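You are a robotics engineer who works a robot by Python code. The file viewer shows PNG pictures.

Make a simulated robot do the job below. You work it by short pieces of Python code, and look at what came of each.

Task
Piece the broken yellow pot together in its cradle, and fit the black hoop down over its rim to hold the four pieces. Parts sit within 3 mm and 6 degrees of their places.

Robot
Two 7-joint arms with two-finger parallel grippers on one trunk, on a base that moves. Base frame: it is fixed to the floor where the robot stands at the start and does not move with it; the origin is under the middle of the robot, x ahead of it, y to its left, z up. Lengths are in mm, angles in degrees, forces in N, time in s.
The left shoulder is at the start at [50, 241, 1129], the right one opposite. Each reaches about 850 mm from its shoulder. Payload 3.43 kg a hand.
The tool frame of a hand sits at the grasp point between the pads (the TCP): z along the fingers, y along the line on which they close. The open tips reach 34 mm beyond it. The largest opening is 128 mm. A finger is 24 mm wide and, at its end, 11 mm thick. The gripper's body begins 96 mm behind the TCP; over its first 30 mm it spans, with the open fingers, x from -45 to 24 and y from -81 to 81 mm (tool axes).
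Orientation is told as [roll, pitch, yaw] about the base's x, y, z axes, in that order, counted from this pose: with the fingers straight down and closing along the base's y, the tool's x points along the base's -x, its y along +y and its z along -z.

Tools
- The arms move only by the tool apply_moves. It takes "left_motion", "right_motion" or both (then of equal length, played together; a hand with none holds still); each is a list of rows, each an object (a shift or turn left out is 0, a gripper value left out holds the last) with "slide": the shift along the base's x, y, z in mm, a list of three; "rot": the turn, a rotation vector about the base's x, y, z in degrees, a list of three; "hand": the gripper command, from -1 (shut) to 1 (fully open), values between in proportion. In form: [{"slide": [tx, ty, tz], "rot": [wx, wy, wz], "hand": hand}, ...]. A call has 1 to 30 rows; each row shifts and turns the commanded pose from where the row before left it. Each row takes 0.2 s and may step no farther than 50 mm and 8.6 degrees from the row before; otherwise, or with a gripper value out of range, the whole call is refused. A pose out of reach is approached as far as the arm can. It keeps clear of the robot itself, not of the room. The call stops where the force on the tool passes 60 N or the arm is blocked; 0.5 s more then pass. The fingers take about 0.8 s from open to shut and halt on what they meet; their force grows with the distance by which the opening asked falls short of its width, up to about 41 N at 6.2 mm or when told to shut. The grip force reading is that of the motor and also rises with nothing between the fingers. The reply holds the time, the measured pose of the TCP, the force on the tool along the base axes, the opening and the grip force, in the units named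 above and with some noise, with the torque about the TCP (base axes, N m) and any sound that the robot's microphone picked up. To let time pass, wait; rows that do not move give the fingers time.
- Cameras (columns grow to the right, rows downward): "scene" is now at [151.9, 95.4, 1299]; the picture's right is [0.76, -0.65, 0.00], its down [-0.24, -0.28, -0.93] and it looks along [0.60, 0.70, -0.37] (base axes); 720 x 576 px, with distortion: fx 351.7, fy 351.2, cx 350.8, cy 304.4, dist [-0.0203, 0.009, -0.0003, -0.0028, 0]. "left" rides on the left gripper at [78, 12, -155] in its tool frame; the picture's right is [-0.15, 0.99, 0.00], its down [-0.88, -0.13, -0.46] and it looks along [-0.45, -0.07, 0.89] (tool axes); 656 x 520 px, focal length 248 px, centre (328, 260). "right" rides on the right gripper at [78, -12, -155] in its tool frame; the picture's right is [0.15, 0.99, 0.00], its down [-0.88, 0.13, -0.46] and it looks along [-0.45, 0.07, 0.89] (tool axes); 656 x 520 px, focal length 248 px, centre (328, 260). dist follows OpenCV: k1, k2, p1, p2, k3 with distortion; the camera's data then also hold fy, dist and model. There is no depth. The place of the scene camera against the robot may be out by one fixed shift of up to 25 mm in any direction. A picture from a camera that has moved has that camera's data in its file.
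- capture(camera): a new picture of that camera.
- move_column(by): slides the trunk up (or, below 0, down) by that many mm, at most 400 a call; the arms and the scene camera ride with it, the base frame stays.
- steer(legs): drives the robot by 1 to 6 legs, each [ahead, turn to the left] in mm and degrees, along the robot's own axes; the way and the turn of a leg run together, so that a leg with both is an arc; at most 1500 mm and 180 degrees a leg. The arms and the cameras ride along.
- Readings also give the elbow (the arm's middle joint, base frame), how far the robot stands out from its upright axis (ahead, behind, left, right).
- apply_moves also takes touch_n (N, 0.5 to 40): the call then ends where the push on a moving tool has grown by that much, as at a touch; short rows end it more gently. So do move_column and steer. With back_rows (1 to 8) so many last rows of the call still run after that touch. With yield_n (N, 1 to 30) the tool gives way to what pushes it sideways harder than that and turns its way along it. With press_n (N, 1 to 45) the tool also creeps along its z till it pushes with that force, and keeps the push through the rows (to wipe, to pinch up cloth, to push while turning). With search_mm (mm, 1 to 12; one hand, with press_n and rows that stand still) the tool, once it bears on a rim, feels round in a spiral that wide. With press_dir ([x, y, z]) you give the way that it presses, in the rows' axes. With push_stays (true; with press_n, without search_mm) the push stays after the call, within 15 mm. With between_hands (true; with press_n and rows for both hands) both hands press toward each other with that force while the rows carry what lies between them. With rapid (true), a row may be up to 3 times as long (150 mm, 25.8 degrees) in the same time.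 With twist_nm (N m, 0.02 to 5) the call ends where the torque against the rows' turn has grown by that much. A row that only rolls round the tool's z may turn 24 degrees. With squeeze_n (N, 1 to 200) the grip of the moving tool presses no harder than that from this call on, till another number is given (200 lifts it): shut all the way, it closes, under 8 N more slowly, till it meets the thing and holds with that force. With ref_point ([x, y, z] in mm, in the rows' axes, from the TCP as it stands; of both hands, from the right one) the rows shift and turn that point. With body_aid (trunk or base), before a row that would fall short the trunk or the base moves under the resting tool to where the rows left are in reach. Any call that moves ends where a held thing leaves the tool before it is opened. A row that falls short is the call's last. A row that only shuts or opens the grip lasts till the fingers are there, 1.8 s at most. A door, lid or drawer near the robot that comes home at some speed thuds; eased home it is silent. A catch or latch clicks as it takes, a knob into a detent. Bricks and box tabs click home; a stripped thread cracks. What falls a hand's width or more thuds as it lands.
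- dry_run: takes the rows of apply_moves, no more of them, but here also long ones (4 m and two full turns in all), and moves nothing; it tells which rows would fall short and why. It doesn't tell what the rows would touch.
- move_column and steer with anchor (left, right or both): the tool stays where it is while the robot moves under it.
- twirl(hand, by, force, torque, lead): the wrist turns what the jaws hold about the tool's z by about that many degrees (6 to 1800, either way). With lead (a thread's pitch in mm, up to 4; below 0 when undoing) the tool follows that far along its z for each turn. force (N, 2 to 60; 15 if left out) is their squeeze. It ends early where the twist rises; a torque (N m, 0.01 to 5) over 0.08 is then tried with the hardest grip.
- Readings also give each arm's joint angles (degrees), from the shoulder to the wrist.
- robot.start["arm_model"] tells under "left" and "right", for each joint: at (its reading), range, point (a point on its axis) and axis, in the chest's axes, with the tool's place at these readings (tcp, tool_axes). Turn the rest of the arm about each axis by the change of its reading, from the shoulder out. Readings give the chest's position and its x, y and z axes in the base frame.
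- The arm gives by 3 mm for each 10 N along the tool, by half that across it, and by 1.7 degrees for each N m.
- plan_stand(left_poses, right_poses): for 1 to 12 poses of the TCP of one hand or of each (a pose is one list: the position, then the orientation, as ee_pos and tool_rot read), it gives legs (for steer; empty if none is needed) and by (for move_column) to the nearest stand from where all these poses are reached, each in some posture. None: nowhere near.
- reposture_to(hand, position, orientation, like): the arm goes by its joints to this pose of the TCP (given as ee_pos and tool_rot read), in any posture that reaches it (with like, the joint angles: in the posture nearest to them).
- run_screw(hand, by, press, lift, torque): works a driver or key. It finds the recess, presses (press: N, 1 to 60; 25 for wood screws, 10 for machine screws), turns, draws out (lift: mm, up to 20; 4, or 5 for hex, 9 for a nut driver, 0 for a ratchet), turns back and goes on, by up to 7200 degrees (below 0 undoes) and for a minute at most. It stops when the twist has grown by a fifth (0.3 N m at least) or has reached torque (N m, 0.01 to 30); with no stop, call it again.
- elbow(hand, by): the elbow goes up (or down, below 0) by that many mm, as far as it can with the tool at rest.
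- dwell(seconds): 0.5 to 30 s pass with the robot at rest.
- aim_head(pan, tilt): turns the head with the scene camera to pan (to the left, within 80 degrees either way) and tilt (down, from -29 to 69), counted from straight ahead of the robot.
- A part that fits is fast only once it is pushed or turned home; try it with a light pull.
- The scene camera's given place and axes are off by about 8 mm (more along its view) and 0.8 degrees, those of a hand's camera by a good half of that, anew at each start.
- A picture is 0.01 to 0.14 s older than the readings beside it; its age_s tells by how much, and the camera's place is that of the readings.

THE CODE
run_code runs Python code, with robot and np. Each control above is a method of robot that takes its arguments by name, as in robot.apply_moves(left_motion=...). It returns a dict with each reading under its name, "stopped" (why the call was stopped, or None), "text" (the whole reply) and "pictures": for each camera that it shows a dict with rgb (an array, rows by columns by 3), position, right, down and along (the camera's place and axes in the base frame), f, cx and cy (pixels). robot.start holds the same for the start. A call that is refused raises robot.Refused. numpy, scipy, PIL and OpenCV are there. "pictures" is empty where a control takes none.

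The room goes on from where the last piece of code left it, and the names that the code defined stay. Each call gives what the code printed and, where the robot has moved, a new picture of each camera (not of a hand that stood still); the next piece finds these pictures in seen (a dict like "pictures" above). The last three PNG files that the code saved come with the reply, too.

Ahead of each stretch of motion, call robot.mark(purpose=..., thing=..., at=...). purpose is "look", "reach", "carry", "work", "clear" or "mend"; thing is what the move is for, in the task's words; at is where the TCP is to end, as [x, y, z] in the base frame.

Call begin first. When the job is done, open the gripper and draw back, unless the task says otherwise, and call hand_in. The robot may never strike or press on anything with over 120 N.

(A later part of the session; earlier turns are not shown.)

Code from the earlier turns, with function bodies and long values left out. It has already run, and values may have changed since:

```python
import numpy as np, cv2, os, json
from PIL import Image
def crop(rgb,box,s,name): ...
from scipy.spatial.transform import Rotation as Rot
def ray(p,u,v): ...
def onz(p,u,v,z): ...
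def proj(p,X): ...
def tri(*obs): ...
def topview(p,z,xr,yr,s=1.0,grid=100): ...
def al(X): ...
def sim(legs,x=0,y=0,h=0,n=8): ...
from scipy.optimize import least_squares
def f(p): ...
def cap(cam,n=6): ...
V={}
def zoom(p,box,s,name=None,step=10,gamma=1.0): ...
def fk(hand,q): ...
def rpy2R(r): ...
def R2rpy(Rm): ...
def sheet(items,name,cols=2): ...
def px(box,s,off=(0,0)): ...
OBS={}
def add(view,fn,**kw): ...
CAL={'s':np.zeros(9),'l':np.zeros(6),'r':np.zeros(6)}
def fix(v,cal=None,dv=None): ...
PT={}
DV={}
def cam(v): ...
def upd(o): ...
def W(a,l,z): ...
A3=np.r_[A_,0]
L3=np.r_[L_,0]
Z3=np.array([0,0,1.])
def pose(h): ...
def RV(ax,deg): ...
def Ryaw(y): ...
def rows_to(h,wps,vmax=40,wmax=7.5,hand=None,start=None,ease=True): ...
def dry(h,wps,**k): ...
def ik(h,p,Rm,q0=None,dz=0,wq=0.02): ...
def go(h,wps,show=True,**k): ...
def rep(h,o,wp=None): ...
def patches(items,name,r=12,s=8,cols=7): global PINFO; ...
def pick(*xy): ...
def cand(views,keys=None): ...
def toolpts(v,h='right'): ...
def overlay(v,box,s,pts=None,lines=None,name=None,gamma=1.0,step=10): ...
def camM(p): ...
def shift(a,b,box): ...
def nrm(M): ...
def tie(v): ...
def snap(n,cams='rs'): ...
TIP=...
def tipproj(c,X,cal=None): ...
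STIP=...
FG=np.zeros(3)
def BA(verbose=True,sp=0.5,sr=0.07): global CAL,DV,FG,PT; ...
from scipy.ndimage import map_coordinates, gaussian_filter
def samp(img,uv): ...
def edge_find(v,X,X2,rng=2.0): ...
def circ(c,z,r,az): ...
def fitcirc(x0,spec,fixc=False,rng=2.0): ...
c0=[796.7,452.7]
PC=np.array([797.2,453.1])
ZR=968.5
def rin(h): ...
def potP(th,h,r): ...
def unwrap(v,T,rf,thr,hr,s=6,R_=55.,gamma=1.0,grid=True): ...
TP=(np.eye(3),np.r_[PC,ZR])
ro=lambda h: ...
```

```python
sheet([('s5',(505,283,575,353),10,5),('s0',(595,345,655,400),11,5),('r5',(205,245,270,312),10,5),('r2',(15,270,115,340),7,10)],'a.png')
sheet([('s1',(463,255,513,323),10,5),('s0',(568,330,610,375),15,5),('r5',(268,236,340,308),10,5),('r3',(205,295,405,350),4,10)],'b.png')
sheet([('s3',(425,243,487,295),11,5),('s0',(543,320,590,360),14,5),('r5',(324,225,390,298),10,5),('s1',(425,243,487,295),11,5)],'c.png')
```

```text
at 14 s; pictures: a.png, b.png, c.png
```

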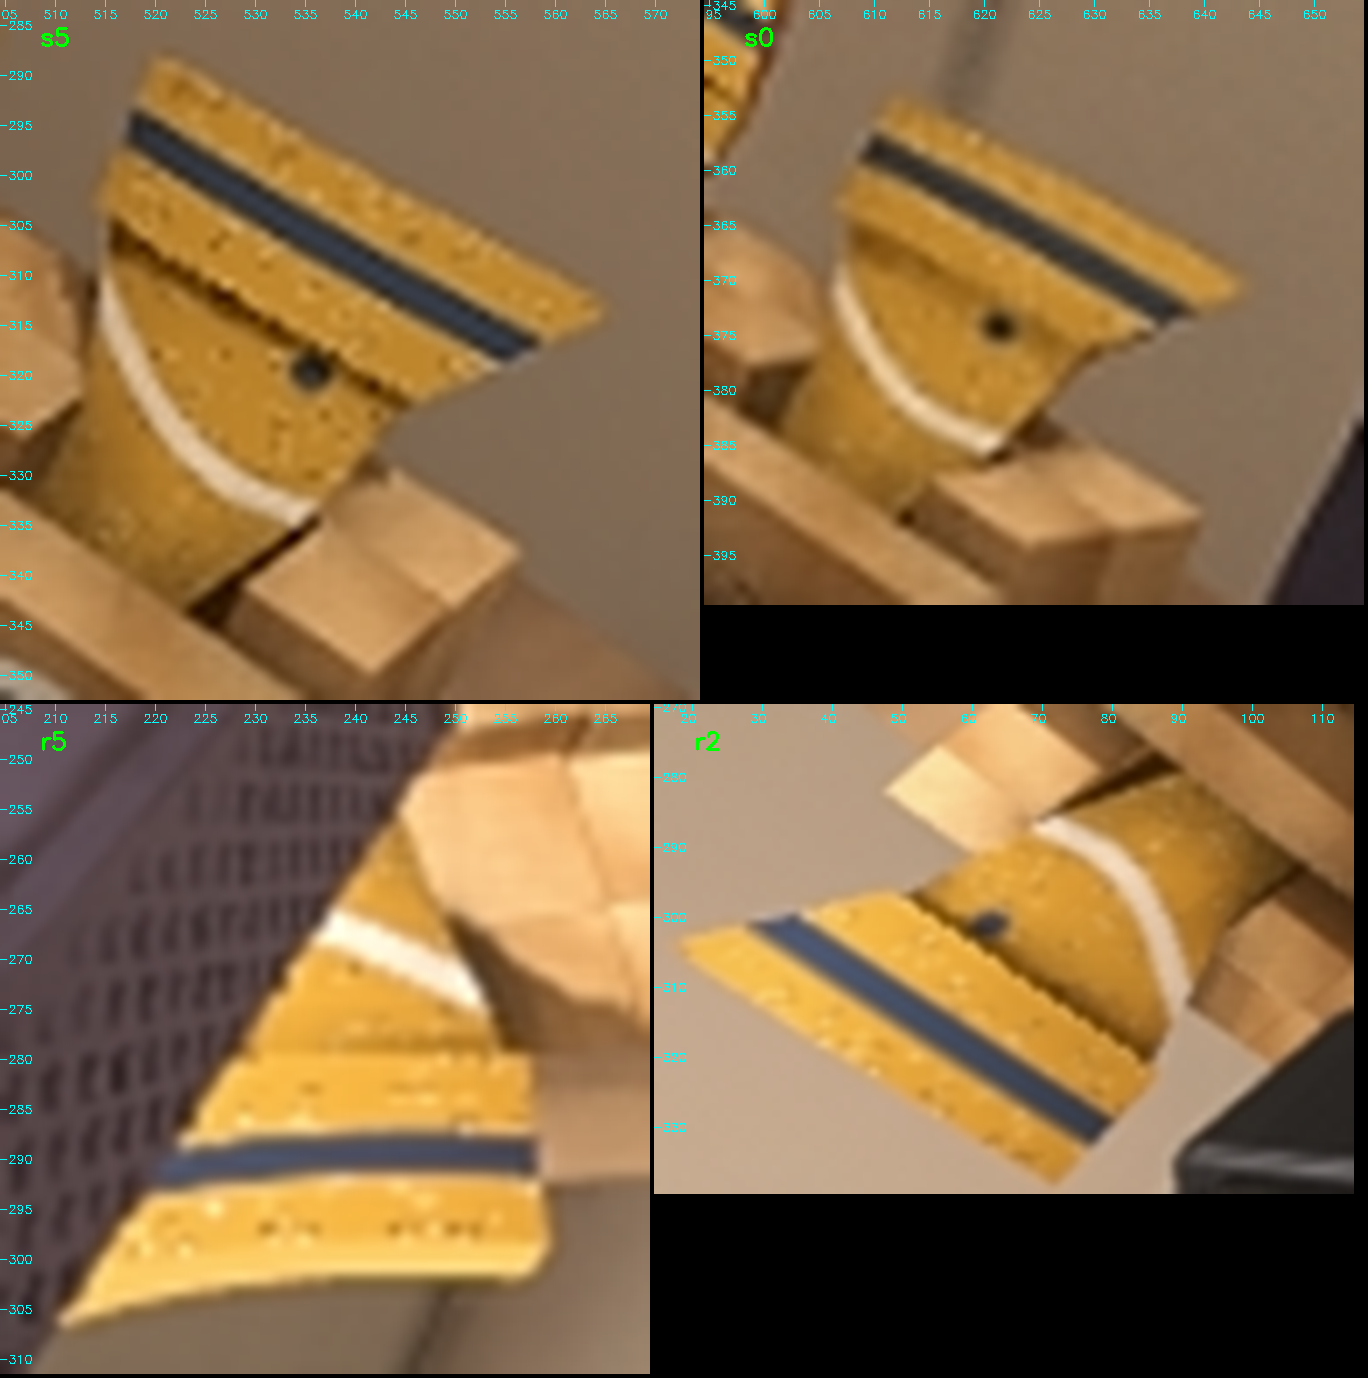

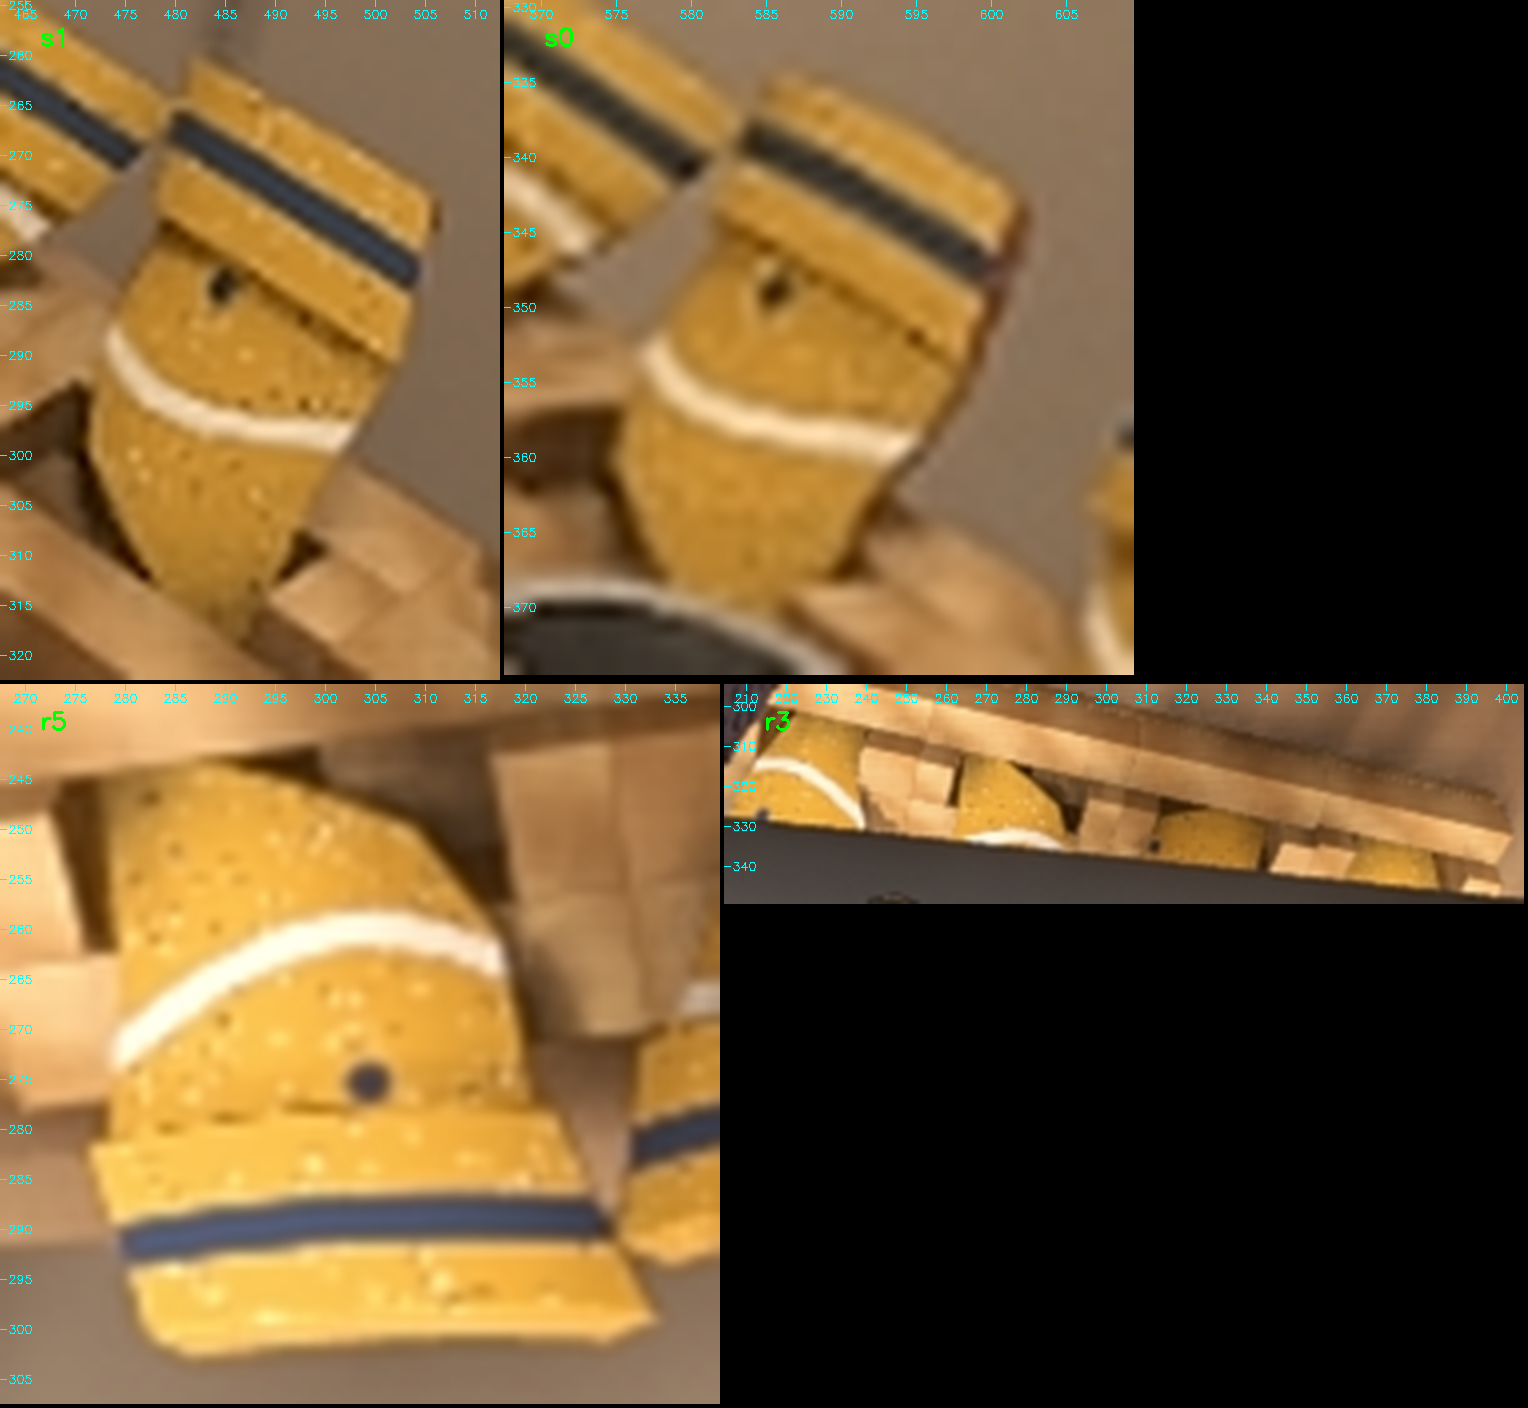

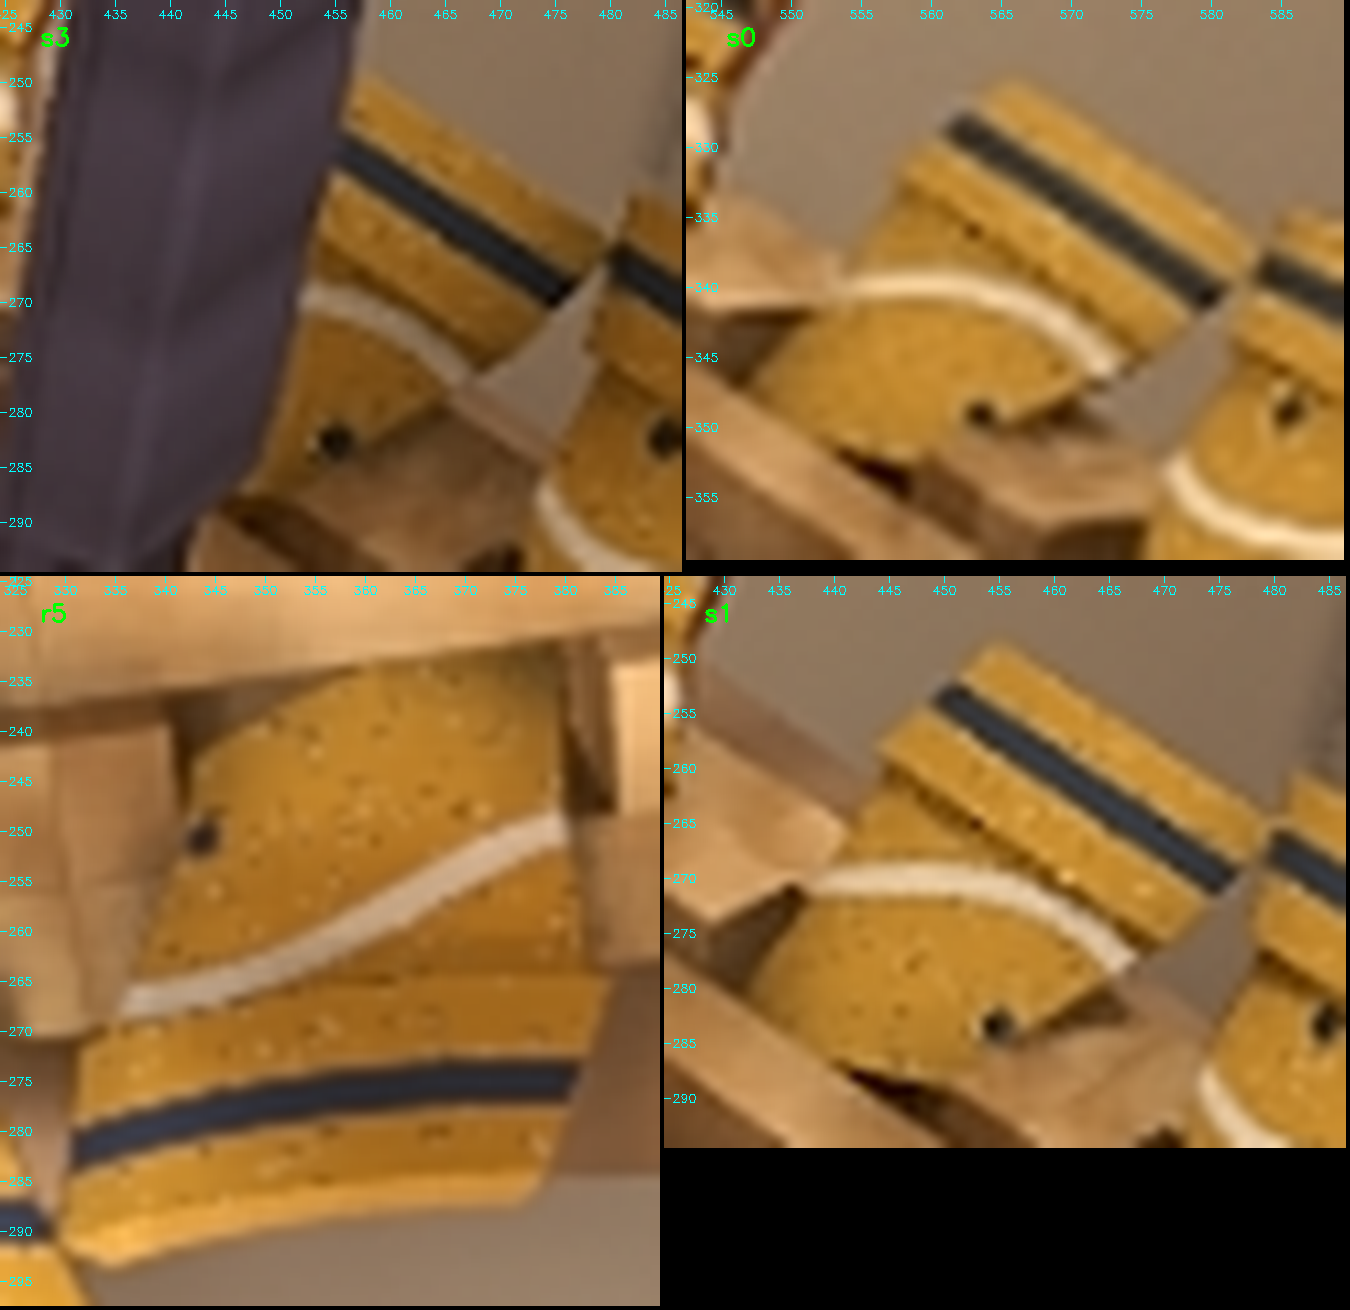

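```python
PD={k:[] for k in 'ABCD'}
def addp(pc,v,fn,**kw):
    for kind,pts in kw.items():
        for X,Y in pts: PD[pc].append((v,kind,fn(X,Y)))
addp('A','s5',px((505,283),10),dot=[(311,370)],stripe=[(135,128),(330,245),(520,349)],top=[(165,55),(400,185),(603,308)],collar=[(105,213),(260,312),(405,397)],white=[(107,300),(150,395),(215,470),(300,512)])
addp('A','s0',px((595,345),11,(704,0)),dot=[(999,326)],stripe=[(872,148),(1020,222),(1175,312)],white=[(840,290),(870,355),(925,410),(985,442)])
addp('A','r5',px((205,245),10,(0,704)),stripe=[(175,1171),(350,1156),(530,1156)],white=[(335,928),(470,990)],top=[(340,1247),(540,1243)])
addp('A','r2',px((15,270),7,(654,704)),dot=[(988,925)],stripe=[(780,925),(940,1025),(1095,1130)],white=[(1050,828),(1120,875),(1160,945),(1176,1000)],top=[(685,948),(870,1070),(1058,1185)])
addp('B','s1',px((463,255),10),dot=[(222,287)],stripe=[(178,126),(300,198),(412,272)],white=[(115,345),(165,400),(240,427),(340,437)],top=[(200,62),(320,128),(432,198)])
addp('B','s0',px((568,330),15,(504,0)),dot=[(775,291)],stripe=[(752,135),(870,190),(985,260)],white=[(655,355),(705,408),(800,432),(900,447)])
addp('B','r5',px((268,236),10,(0,684)),dot=[(368,1082)],stripe=[(130,1245),(350,1219),(595,1214)],white=[(122,1050),(240,965),(370,927),(492,955)],top=[(145,1322),(400,1304),(650,1313)])
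addp('C','s1',px((425,243),11,(664,576)),dot=[(997,1025)],stripe=[(948,697),(1085,788),(1222,879)],white=[(825,884),(930,878),(1030,895),(1120,955)],top=[(1000,645),(1135,730),(1270,820)])
addp('C','s0',px((543,320),14,(686,0)),dot=[(981,413)],stripe=[(960,128),(1085,207),(1205,297)],white=[(850,293),(940,284),(1030,305),(1105,360)])
addp('C','r5',px((324,225),10,(0,576)),dot=[(202,838)],stripe=[(82,1148),(320,1098),(565,1081)],white=[(135,1003),(270,968),(420,888),(555,828)],top=[(65,1228),(300,1190),(540,1175)])
addp('D','s1',px((380,215),6),dot=[(203,243)],stripe=[(208,93),(295,160)],white=[(188,177),(215,177),(250,200),(272,237)],top=[(215,60),(315,128)])
addp('D','r4',px((190,190),5),dot=[(1227,250)],stripe=[(1280,385),(1350,382),(1425,392)],white=[(1220,325),(1280,320),(1338,302)])
addp('D','s0',px((400,290),5),dot=[(677,201)],stripe=[(690,125),(738,153)],white=[(675,165),(705,178),(722,200)])
# r5/s5 share r4/s4's pose corrections
DV['r5']=DV['r4']; DV['s5']=DV['s4']
KS=0.1676
GP=dict(t=6.5,kc=0.1676,hs=-10.,hc=-23.,h0=-42.,Aw=11.,k=4.,hdu=-32.,hdl=-53.)
def rwall(h,g=None): return 55.4+(g or GP)['t']+KS*h
def rcol(h,g=None): return 65.5+(g or GP)['kc']*h
UP={'A':1,'B':1,'C':-1,'D':-1}
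def curve(pc,kind,th,g):
    # th measured from the piece's dot
    th=np.asarray(th,float)
    if kind=='white': h=g['h0']-UP[pc]*g['Aw']*np.cos(np.radians(g['k']*th)); return potP(th,h,rwall(h,g))
    if kind=='dot': h=np.full(th.shape,g['hdu'] if UP[pc]>0 else g['hdl']); return potP(0*th,h,rwall(h,g))
    h=np.full(th.shape,{'stripe':g['hs'],'top':0.,'collar':g['hc'],'topin':0.}[kind])
    return potP(th,h,rcol(h,g) if kind!='topin' else 55.4+0*h)
def Tfrom(x): return Rot.from_rotvec(x[3:6]).as_matrix(),x[:3]
def init(pc,thmid):
    Rm=RV(A3,40)@RV(Z3,147.5-thmid); return np.r_[PT['dot'+pc]-Rm@curve(pc,'dot',[0],GP)[0],Rot.from_matrix(Rm).as_rotvec()]
XP={'A':init('A',-10),'B':init('B',10),'C':init('C',-25),'D':init('D',0)}
THS=np.arange(-70,70.1,1.)
def cres(pc,T,g,data,cams):
    out=[]; grp={}
    for v,kind,uv in data: grp.setdefault((v,kind),[]).append(uv)
    for (v,kind),uv in grp.items():
        uv=np.array(uv)
        if kind=='dot': out.append((proj(cams[v],curve(pc,'dot',[0],g)@T[0].T+T[1])-uv).ravel()*1.5); continue
        X=curve(pc,kind,THS,g); Xw=X@T[0].T+T[1]; q=proj(cams[v],Xw)
        vis=np.einsum('ij,ij->i',(X*[1,1,0])@T[0].T,cams[v]['position']-Xw)>0 if kind not in('top','topin') else np.ones(len(X),bool)
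        d=np.linalg.norm(q[None]-uv[:,None],axis=2)+1e3*(~vis); i=np.clip(d.argmin(1),1,len(q)-2)
        t=q[i+1]-q[i-1]; t/=np.linalg.norm(t,axis=1)[:,None]
        e=uv-q[i]; out.append((e[:,0]*t[:,1]-e[:,1]*t[:,0])*(0.6 if kind in('top','collar') else 1))
    return np.concatenate(out)
def fitpieces(pcs='ABCD',free=True,PDx=None):
    PDx=PDx or PD
    ks=list(GP) if free else []; g0=np.array([GP[k] for k in ks]); sg=np.array([dict(t=.7,kc=.1,hs=3,hc=3,h0=5,Aw=5,k=1,hdu=5,hdl=5)[k] for k in ks])
    cams={v:cam(v) for pc in pcs for v,_,_ in PDx[pc]}
    def f(x):
        g=dict(GP); g.update(zip(ks,x[:len(ks)]))
        return np.concatenate([0.3*(x[:len(ks)]-g0)/sg]+[cres(pc,Tfrom(x[len(ks)+6*i:]),g,PDx[pc],cams) for i,pc in enumerate(pcs)])
    s=least_squares(f,np.r_[g0,np.concatenate([XP[p] for p in pcs])],loss='soft_l1',f_scale=0.5,x_scale='jac')
    GP.update(zip(ks,s.x[:len(ks)])); print({k:round(float(v),2) for k,v in GP.items()},np.std(s.fun))
    for i,pc in enumerate(pcs):
        XP[pc]=s.x[len(ks)+6*i:len(ks)+6*i+6]; Rm,t=Tfrom(XP[pc]); ax=Rm[:,2]
        print(pc,'axis a,l,z',np.array([ax@A3,ax@L3,ax[2]]),'lean',np.degrees(np.arctan2(-ax@L3,ax[2])).round(1),'roll',np.degrees(np.arcsin(ax@A3)).round(1),'rms',np.std(cres(pc,(Rm,t),GP,PDx[pc],cams)).round(2))
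fitpieces()
rout=lambda h:np.where(h>GP['hc'],rcol(h),rwall(h))
for nm,its in(('a.png',[('B',['s1','s0','r5'],(-35,55)),('D',['s1','s0','r5'],(-45,45))]),('b.png',[('A',['s5','r2','r5'],(-60,40)),('C',['s1','s0','r5'],(-75,25))])):
    Image.fromarray(np.vstack([np.hstack([unwrap(v,Tfrom(XP[pc]),rout,tr,(-95,8),5,gamma=.8) for v in vs]) for pc,vs,tr in its])).save(nm)
```

```text
{'t': 5.98, 'kc': 0.19, 'hs': -10.95, 'hc': -25.57, 'h0': -39.31, 'Aw': 10.62, 'k': 3.05, 'hdu': -29.09, 'hdl': -49.74} 0.3456726472980548
A axis a,l,z [ 0.054 -0.576  0.815] lean 35.2 roll 3.1 rms 0.53
B axis a,l,z [ 0.022 -0.625  0.78 ] lean 38.7 roll 1.2 rms 0.26
C axis a,l,z [ 0.001 -0.621  0.784] lean 38.4 roll 0.0 rms 0.19
D axis a,l,z [-0.02  -0.603  0.797] lean 37.1 roll -1.2 rms 0.24
at 14 s; pictures: a.png, b.png
```

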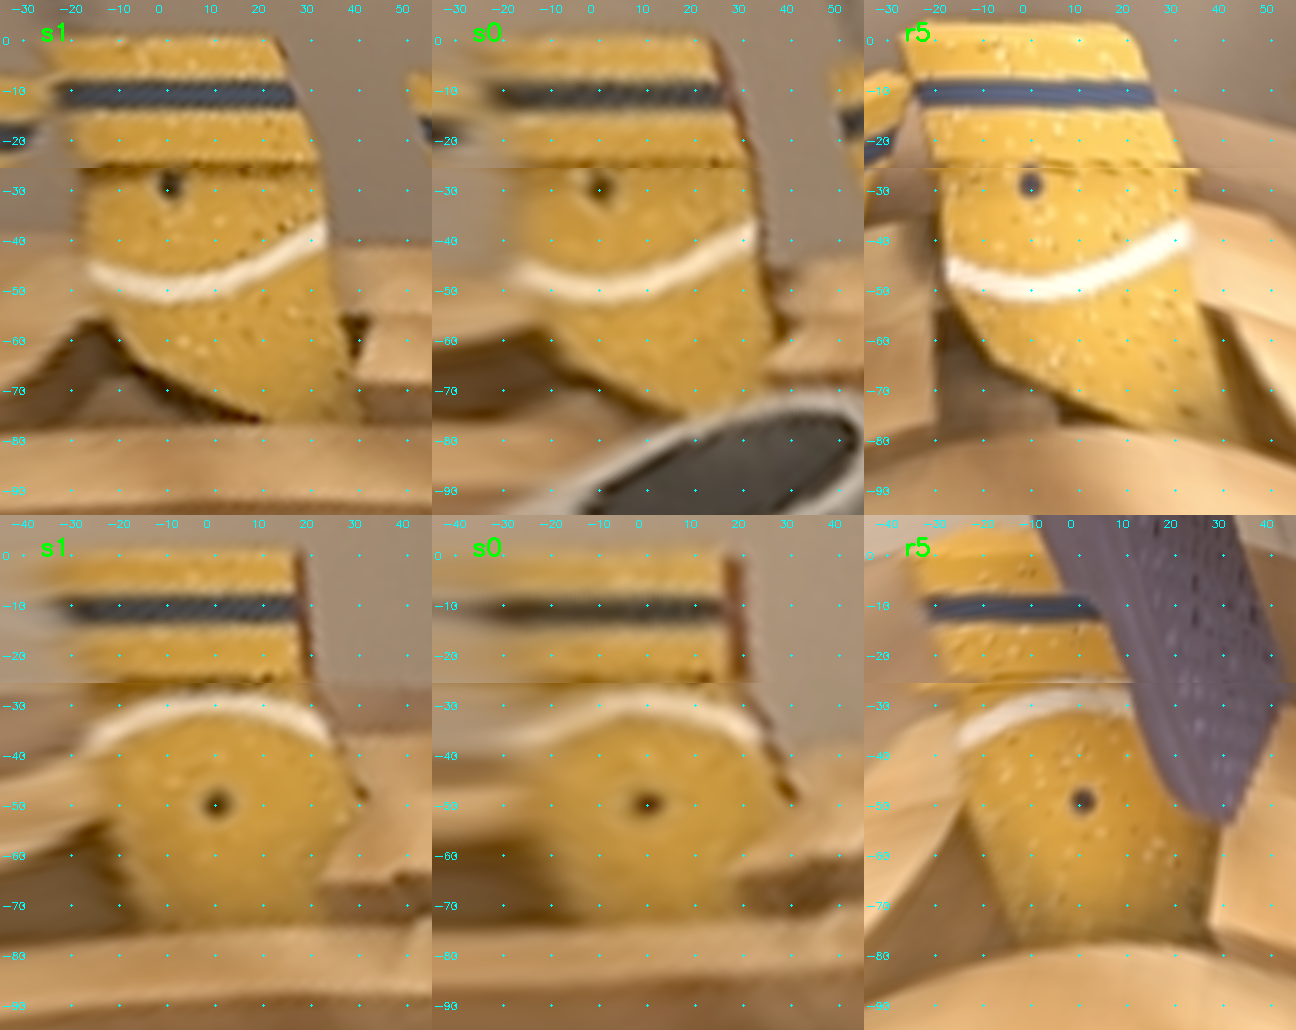

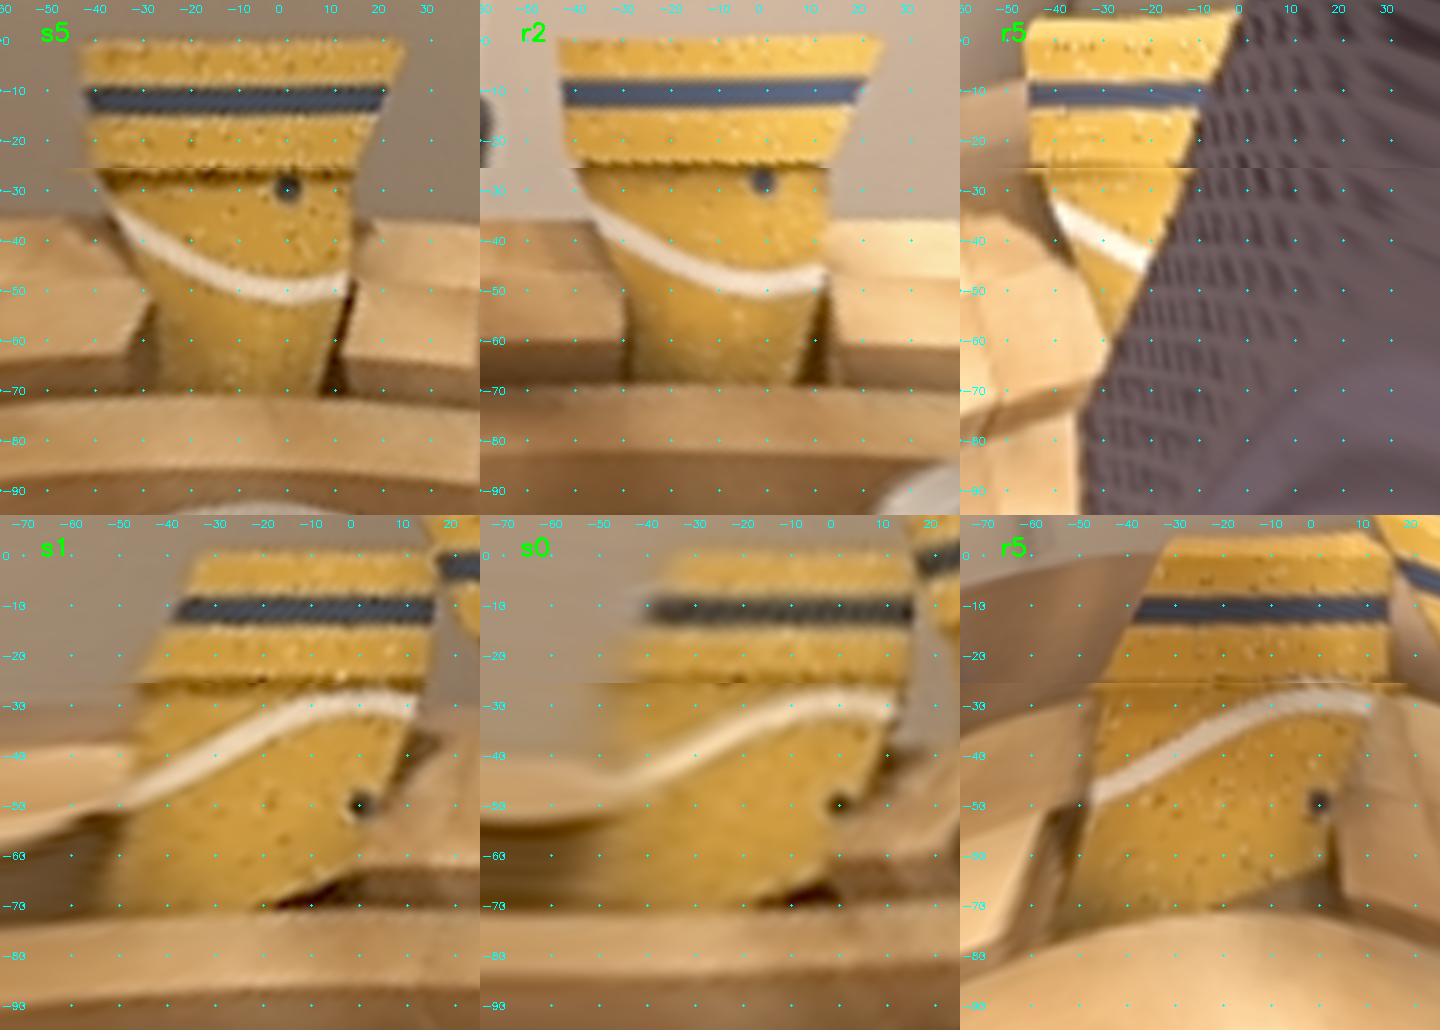

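```python
add('s5',px((505,283),10),kFF=(243,585),kFN=(372,673),kBN=(521,553))
add('r2',px((15,270),7,(654,704)),kBN=(885,790),kFF=(1098,770))
add('s0',px((595,345),11,(704,0)),kBN=(1202,514),kFN=(1025,545),kFF=(935,478))
add('s3',px((300,190),7),railF=(610,483),sideF=(657,427))
add('r4',px((190,190),5),railF=(1378,63),sideF=(1396,149))
for k in('kFF','kFN','kBN','railF','sideF'):
    X,e=tri(*[(cam(v),*uv) for v,uv in OBS[k].items()]); print(k,al(X),X[2],e)
THD={'B':147.3,'D':207.3,'A':267.3,'C':327.3}
# outlines (theta from the dot, h)
OUT={'B':[(-27,0),(-20.3,-25),(-18,-48),(-7.7,-64),(48,-88),(35,-48),(32,-25),(22.3,0)],
     'D':[(-36.5,0),(-27.5,-25),(-24.5,-48),(-11,-88),(31.5,-74),(29.5,-50),(19.7,-25),(16.8,0)],
     'A':[(-42.7,0),(-40,-25),(-30,-50),(-28,-74),(1.5,-86),(12.5,-49),(14,-25),(25,0)],
     'C':[(-34.3,0),(-45.3,-25),(-47,-49),(-58,-86),(1.7,-63),(3.7,-49),(13,-25),(16.5,0)]}
def outline(pc,side='out',n=6):
    o=np.array(OUT[pc]+OUT[pc][:1],float); P=np.concatenate([np.linspace(o[i],o[i+1],n if abs(o[i,0]-o[i+1,0])<20 else 3*n) for i in range(len(o)-1)])
    h=P[:,1]; return potP(P[:,0],h,np.where(h>-24.9,rcol(h),rwall(h)) if side=='out' else rin(h))
AL=np.degrees(np.arctan(KS))
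def toolin(thg,depth=22.):
    n=potP(np.array(thg),0*np.array(thg),np.array(1.)); s,c=np.sin(np.radians(AL)),np.cos(np.radians(AL))
    u=n*s+Z3*c; m=n*c-Z3*s
    Rm=np.stack([np.cross(-m,-u),-m,-u],1)
    return n*65.5-5.7*m+(34-depth)*u,Rm
THG={'B':2.,'D':-6.,'A':-10.,'C':-12.}
def grasp(pc,depth=22.):
    Rm,t=Tfrom(XP[pc]); p,Rt=toolin(THG[pc],depth); return Rm@p+t,Rm@Rt
def fingers(p,Rm,w):
    return p+np.array([[x,sg*(w/2+y),z] for sg in(-1,1) for x in(-12,12) for y,z in((0,34),(11,34),(18,0))])@Rm.T
for pc in 'BDCA':
    p,Rm=grasp(pc); Rp,t=Tfrom(XP[pc]); X=outline(pc)@Rp.T+t
    print(pc,al(p).round(1),p[2].round(1),R2rpy(Rm).round(1),'tool x,y,z in alz',(np.stack([A3,L3,Z3])@Rm).T.round(2).ravel(),'low finger',fingers(p,Rm,28)[:,2].min().round(1),'piece low',X[:,2].min().round(1),'a',(X@A3).min().round(1),(X@A3).max().round(1))
ln=[]
for pc in 'ABCD':
    Rp,t=Tfrom(XP[pc]); ln.append(outline(pc)@Rp.T+t)
overlay('r5',(195,205,490,315),5,lines=ln,name='a.png'); overlay('s2',(395,215,575,360),7,lines=ln,name='b.png')
p,Rm=grasp('B'); dry('right',[(p-50*Rm[:,2],Rm),(p,Rm)]);
```

```text
kFF [ 683.063 -693.261] 881.0 [1.1, 0.9, 0.4]
kFN [ 661.894 -693.349] 880.7 [0.2, 0.2]
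kBN [ 664.56  -733.268] 882.1 [0.8, 1.4, 0.7]
railF [ 987.557 -651.401] 867.8 [0.2, 0.2]
sideF [ 988.271 -667.783] 880.8 [0.3, 0.3]
B [ 795.6 -732.5] 946.0 [ -29.1   -3.1 -124.5] tool x,y,z in alz [ 1.   -0.03 -0.05 -0.06 -0.87 -0.49 -0.03  0.49 -0.87] low finger 903.5 piece low 850.8 a 758.2 826.8
D [ 955.1 -718.5] 941.8 [ -27.6   -1.4 -126.3] tool x,y,z in alz [ 1.   -0.07 -0.02 -0.07 -0.88 -0.46  0.01  0.46 -0.89] low finger 899.8 piece low 852.1 a 924.4 988.2
C [ 852.3 -724.7] 940.6 [ -28.2    7.4 -113. ] tool x,y,z in alz [ 0.98  0.16  0.13  0.21 -0.86 -0.47  0.03  0.49 -0.87] low finger 897.6 piece low 849.8 a 822.7 891.4
A [ 707.1 -730. ] 943.4 [ -25.8    0.9 -115.9] tool x,y,z in alz [ 0.99  0.11  0.02  0.11 -0.89 -0.44 -0.04  0.43 -0.9 ] low finger 901.7 piece low 853.5 a 670.0 742.3
14 rows
every row is in reach
at 14 s; pictures: scene, a.png, b.png
```

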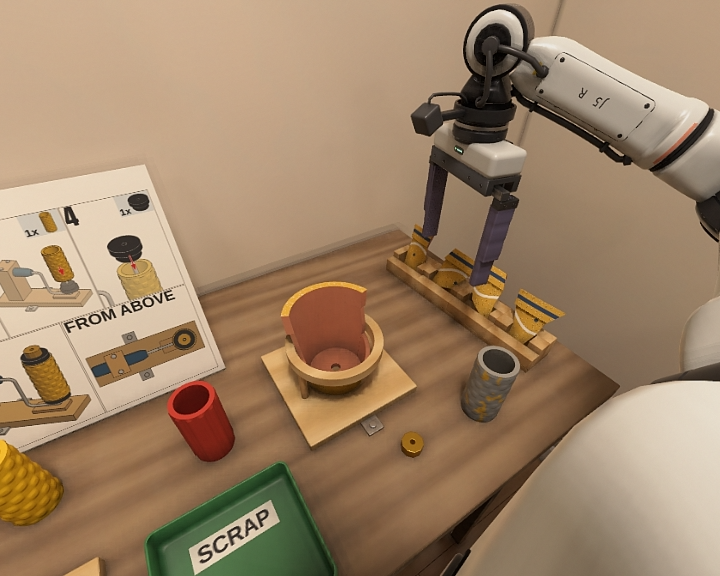

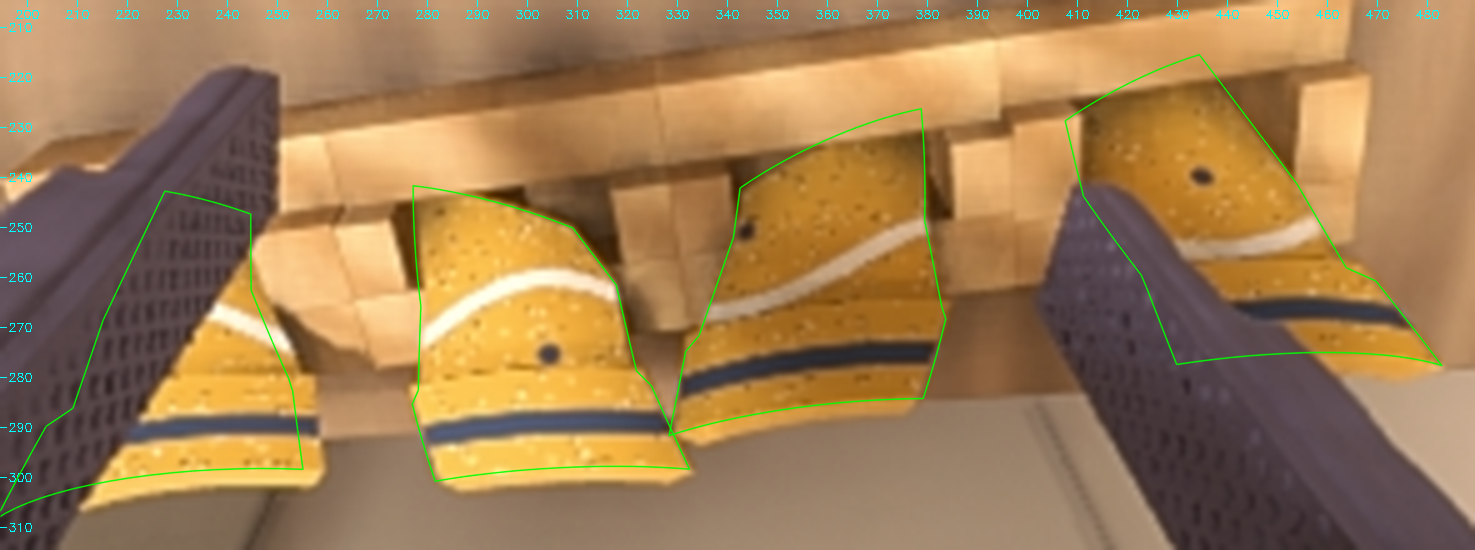

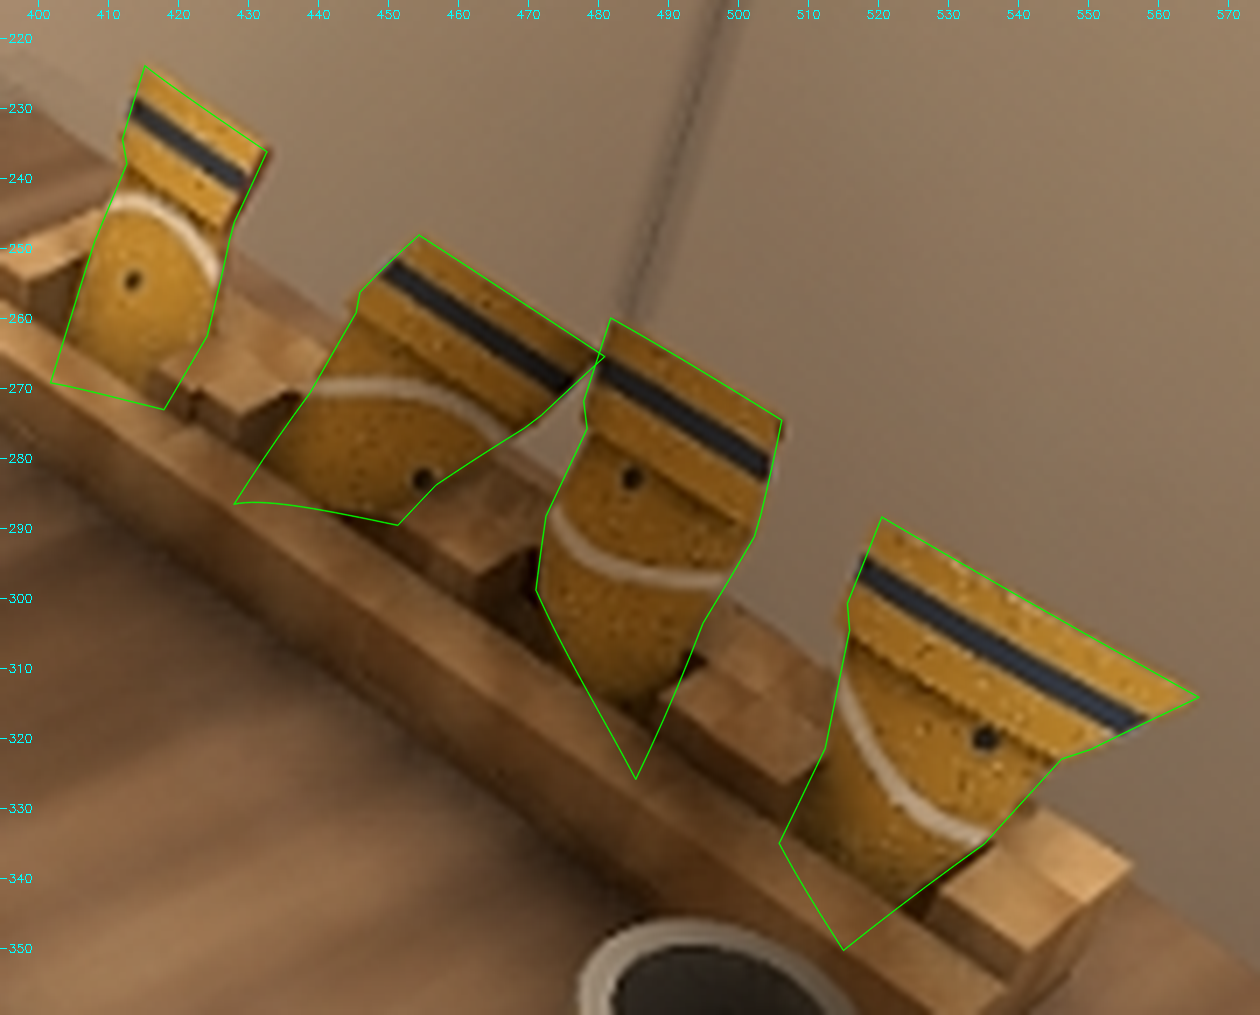

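```python
def hv(w): return w/64.-1
p,Rm=grasp('B'); pre=p-42*Rm[:,2]
rows=rows_to('right',[(pre,Rm)],hand=hv(32)); P,Q=pose('right'); zs=[]
for i,r in enumerate(rows):
    P=P+r['slide']; Q=Rot.from_rotvec(r['rot'],degrees=True).as_matrix()@Q; zs.append(fingers(P,Q,max(32,128-32*max(0,i-2)))[:,2].min())
print(np.round(zs))
robot.mark(purpose="reach",thing="first pot piece",at=[float(x) for x in p])
go('right',[(pre,Rm)],hand=hv(32)); snap(6)
ln=[]
for pc in 'ABCD':
    Rp,t=Tfrom(XP[pc]); ln+= [outline(pc)@Rp.T+t,(outline(pc,'in')@Rp.T+t,(255,0,255))]
zoom(V['r6'],(260,130,420,330),6,'a.png'); overlay('r6',(260,130,420,330),6,lines=ln,name='b.png')
```

```text
[961. 956. 952. 950. 949. 950. 948. 947. 945. 943. 942. 940. 939.]
t=17.2 stop=None pos=[1066.1  268.2  986.5] rpy=[-29.1, -3.1, -124.6] F=[-0.1, 0.4, 0.4] T=[0.01, 0.0, -0.02] w=31.5 g=0.1 q=[120.3, 100.5, -99.6, 71.8, -71.2, 113.8, -0.3] chest=[412.1, 168.7, 1129.1] err=[2.881 0.616 3.841] [ 0.053 -0.009 -0.142]
  | right joints allow a turn about the tool's z of: [170.0, -170.0]
at 17 s; pictures: scene, right, a.png, b.png
```

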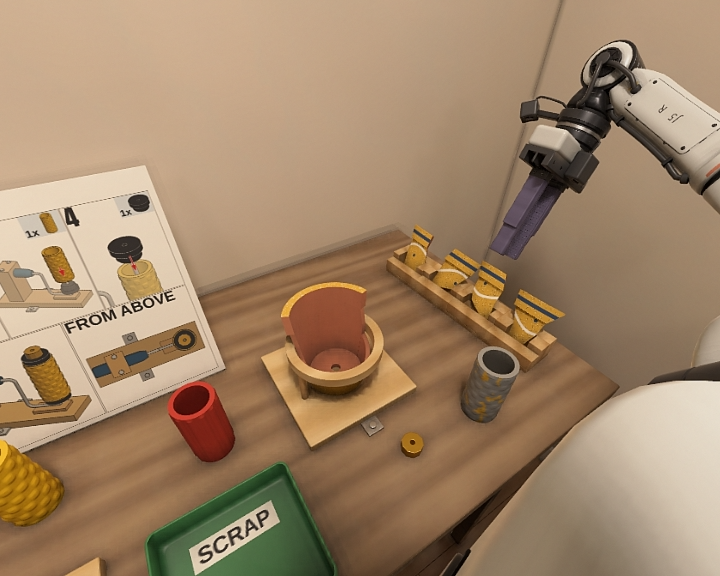

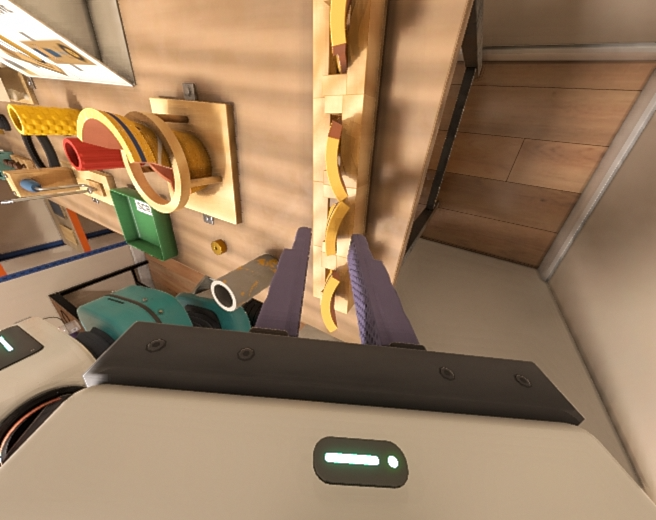

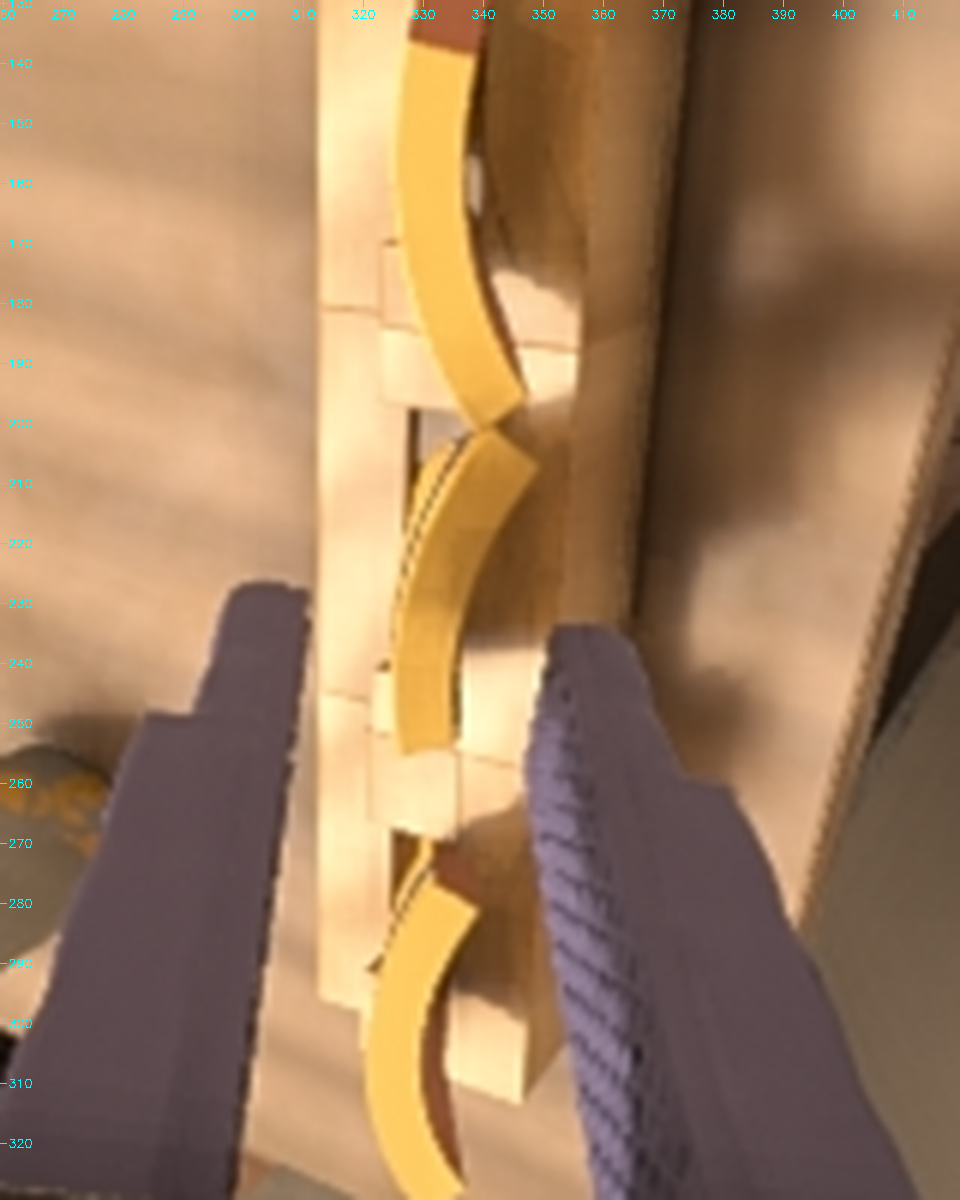

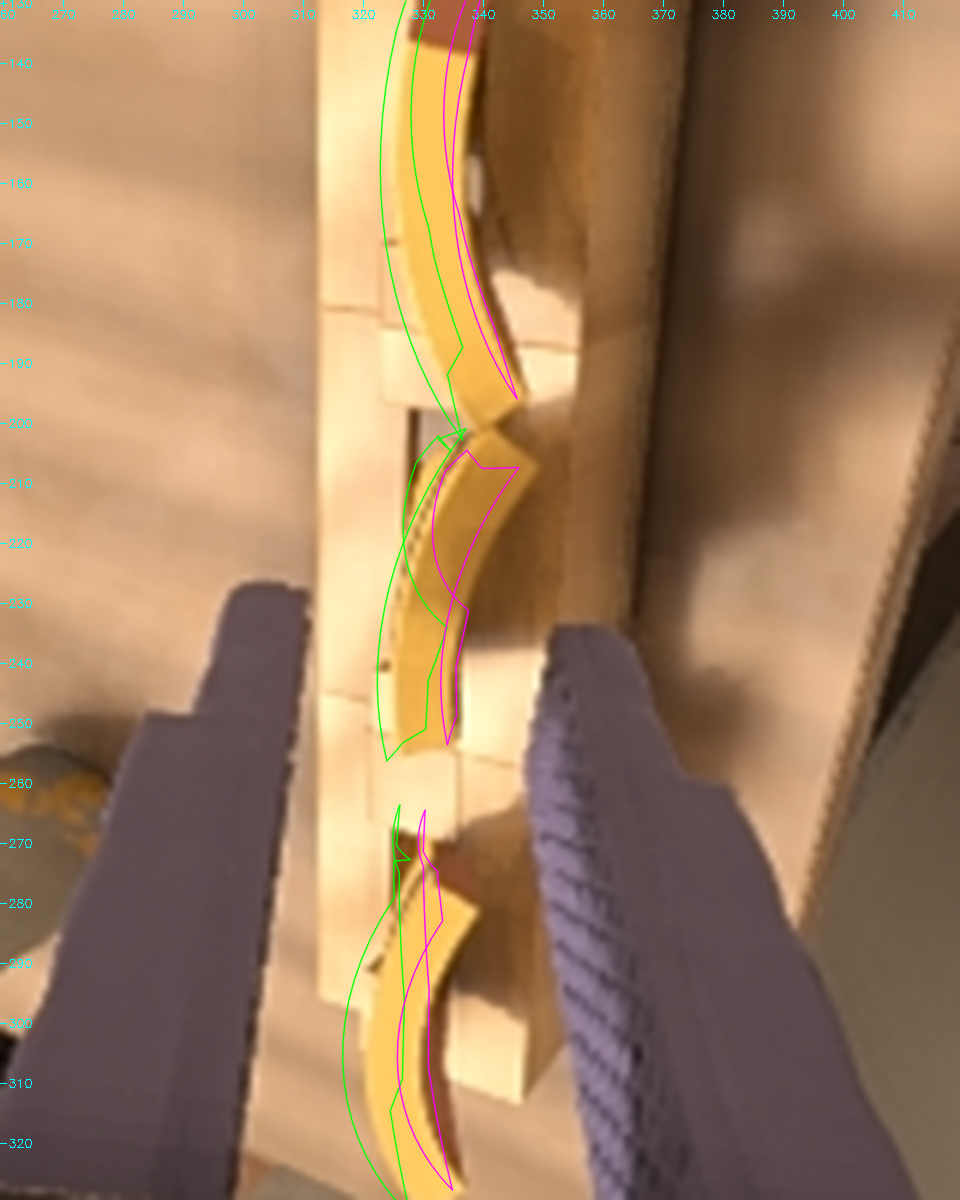

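```python
for k in('kFF','kFN','kBN','railF','sideF'): PT[k]=tri(*[(cam(v),*uv) for v,uv in OBS[k].items()])[0]
PT['bBR']=PT['bBL']+PT['bFR']-PT['bFL']
patches(cand(['r6']),'a.png')
zoom(V['r6'],(300,0,400,150),7,'b.png'); zoom(V['r6'],(60,75,250,265),6,'c.png')
```

```text
at 17 s; pictures: a.png, b.png, c.png
```

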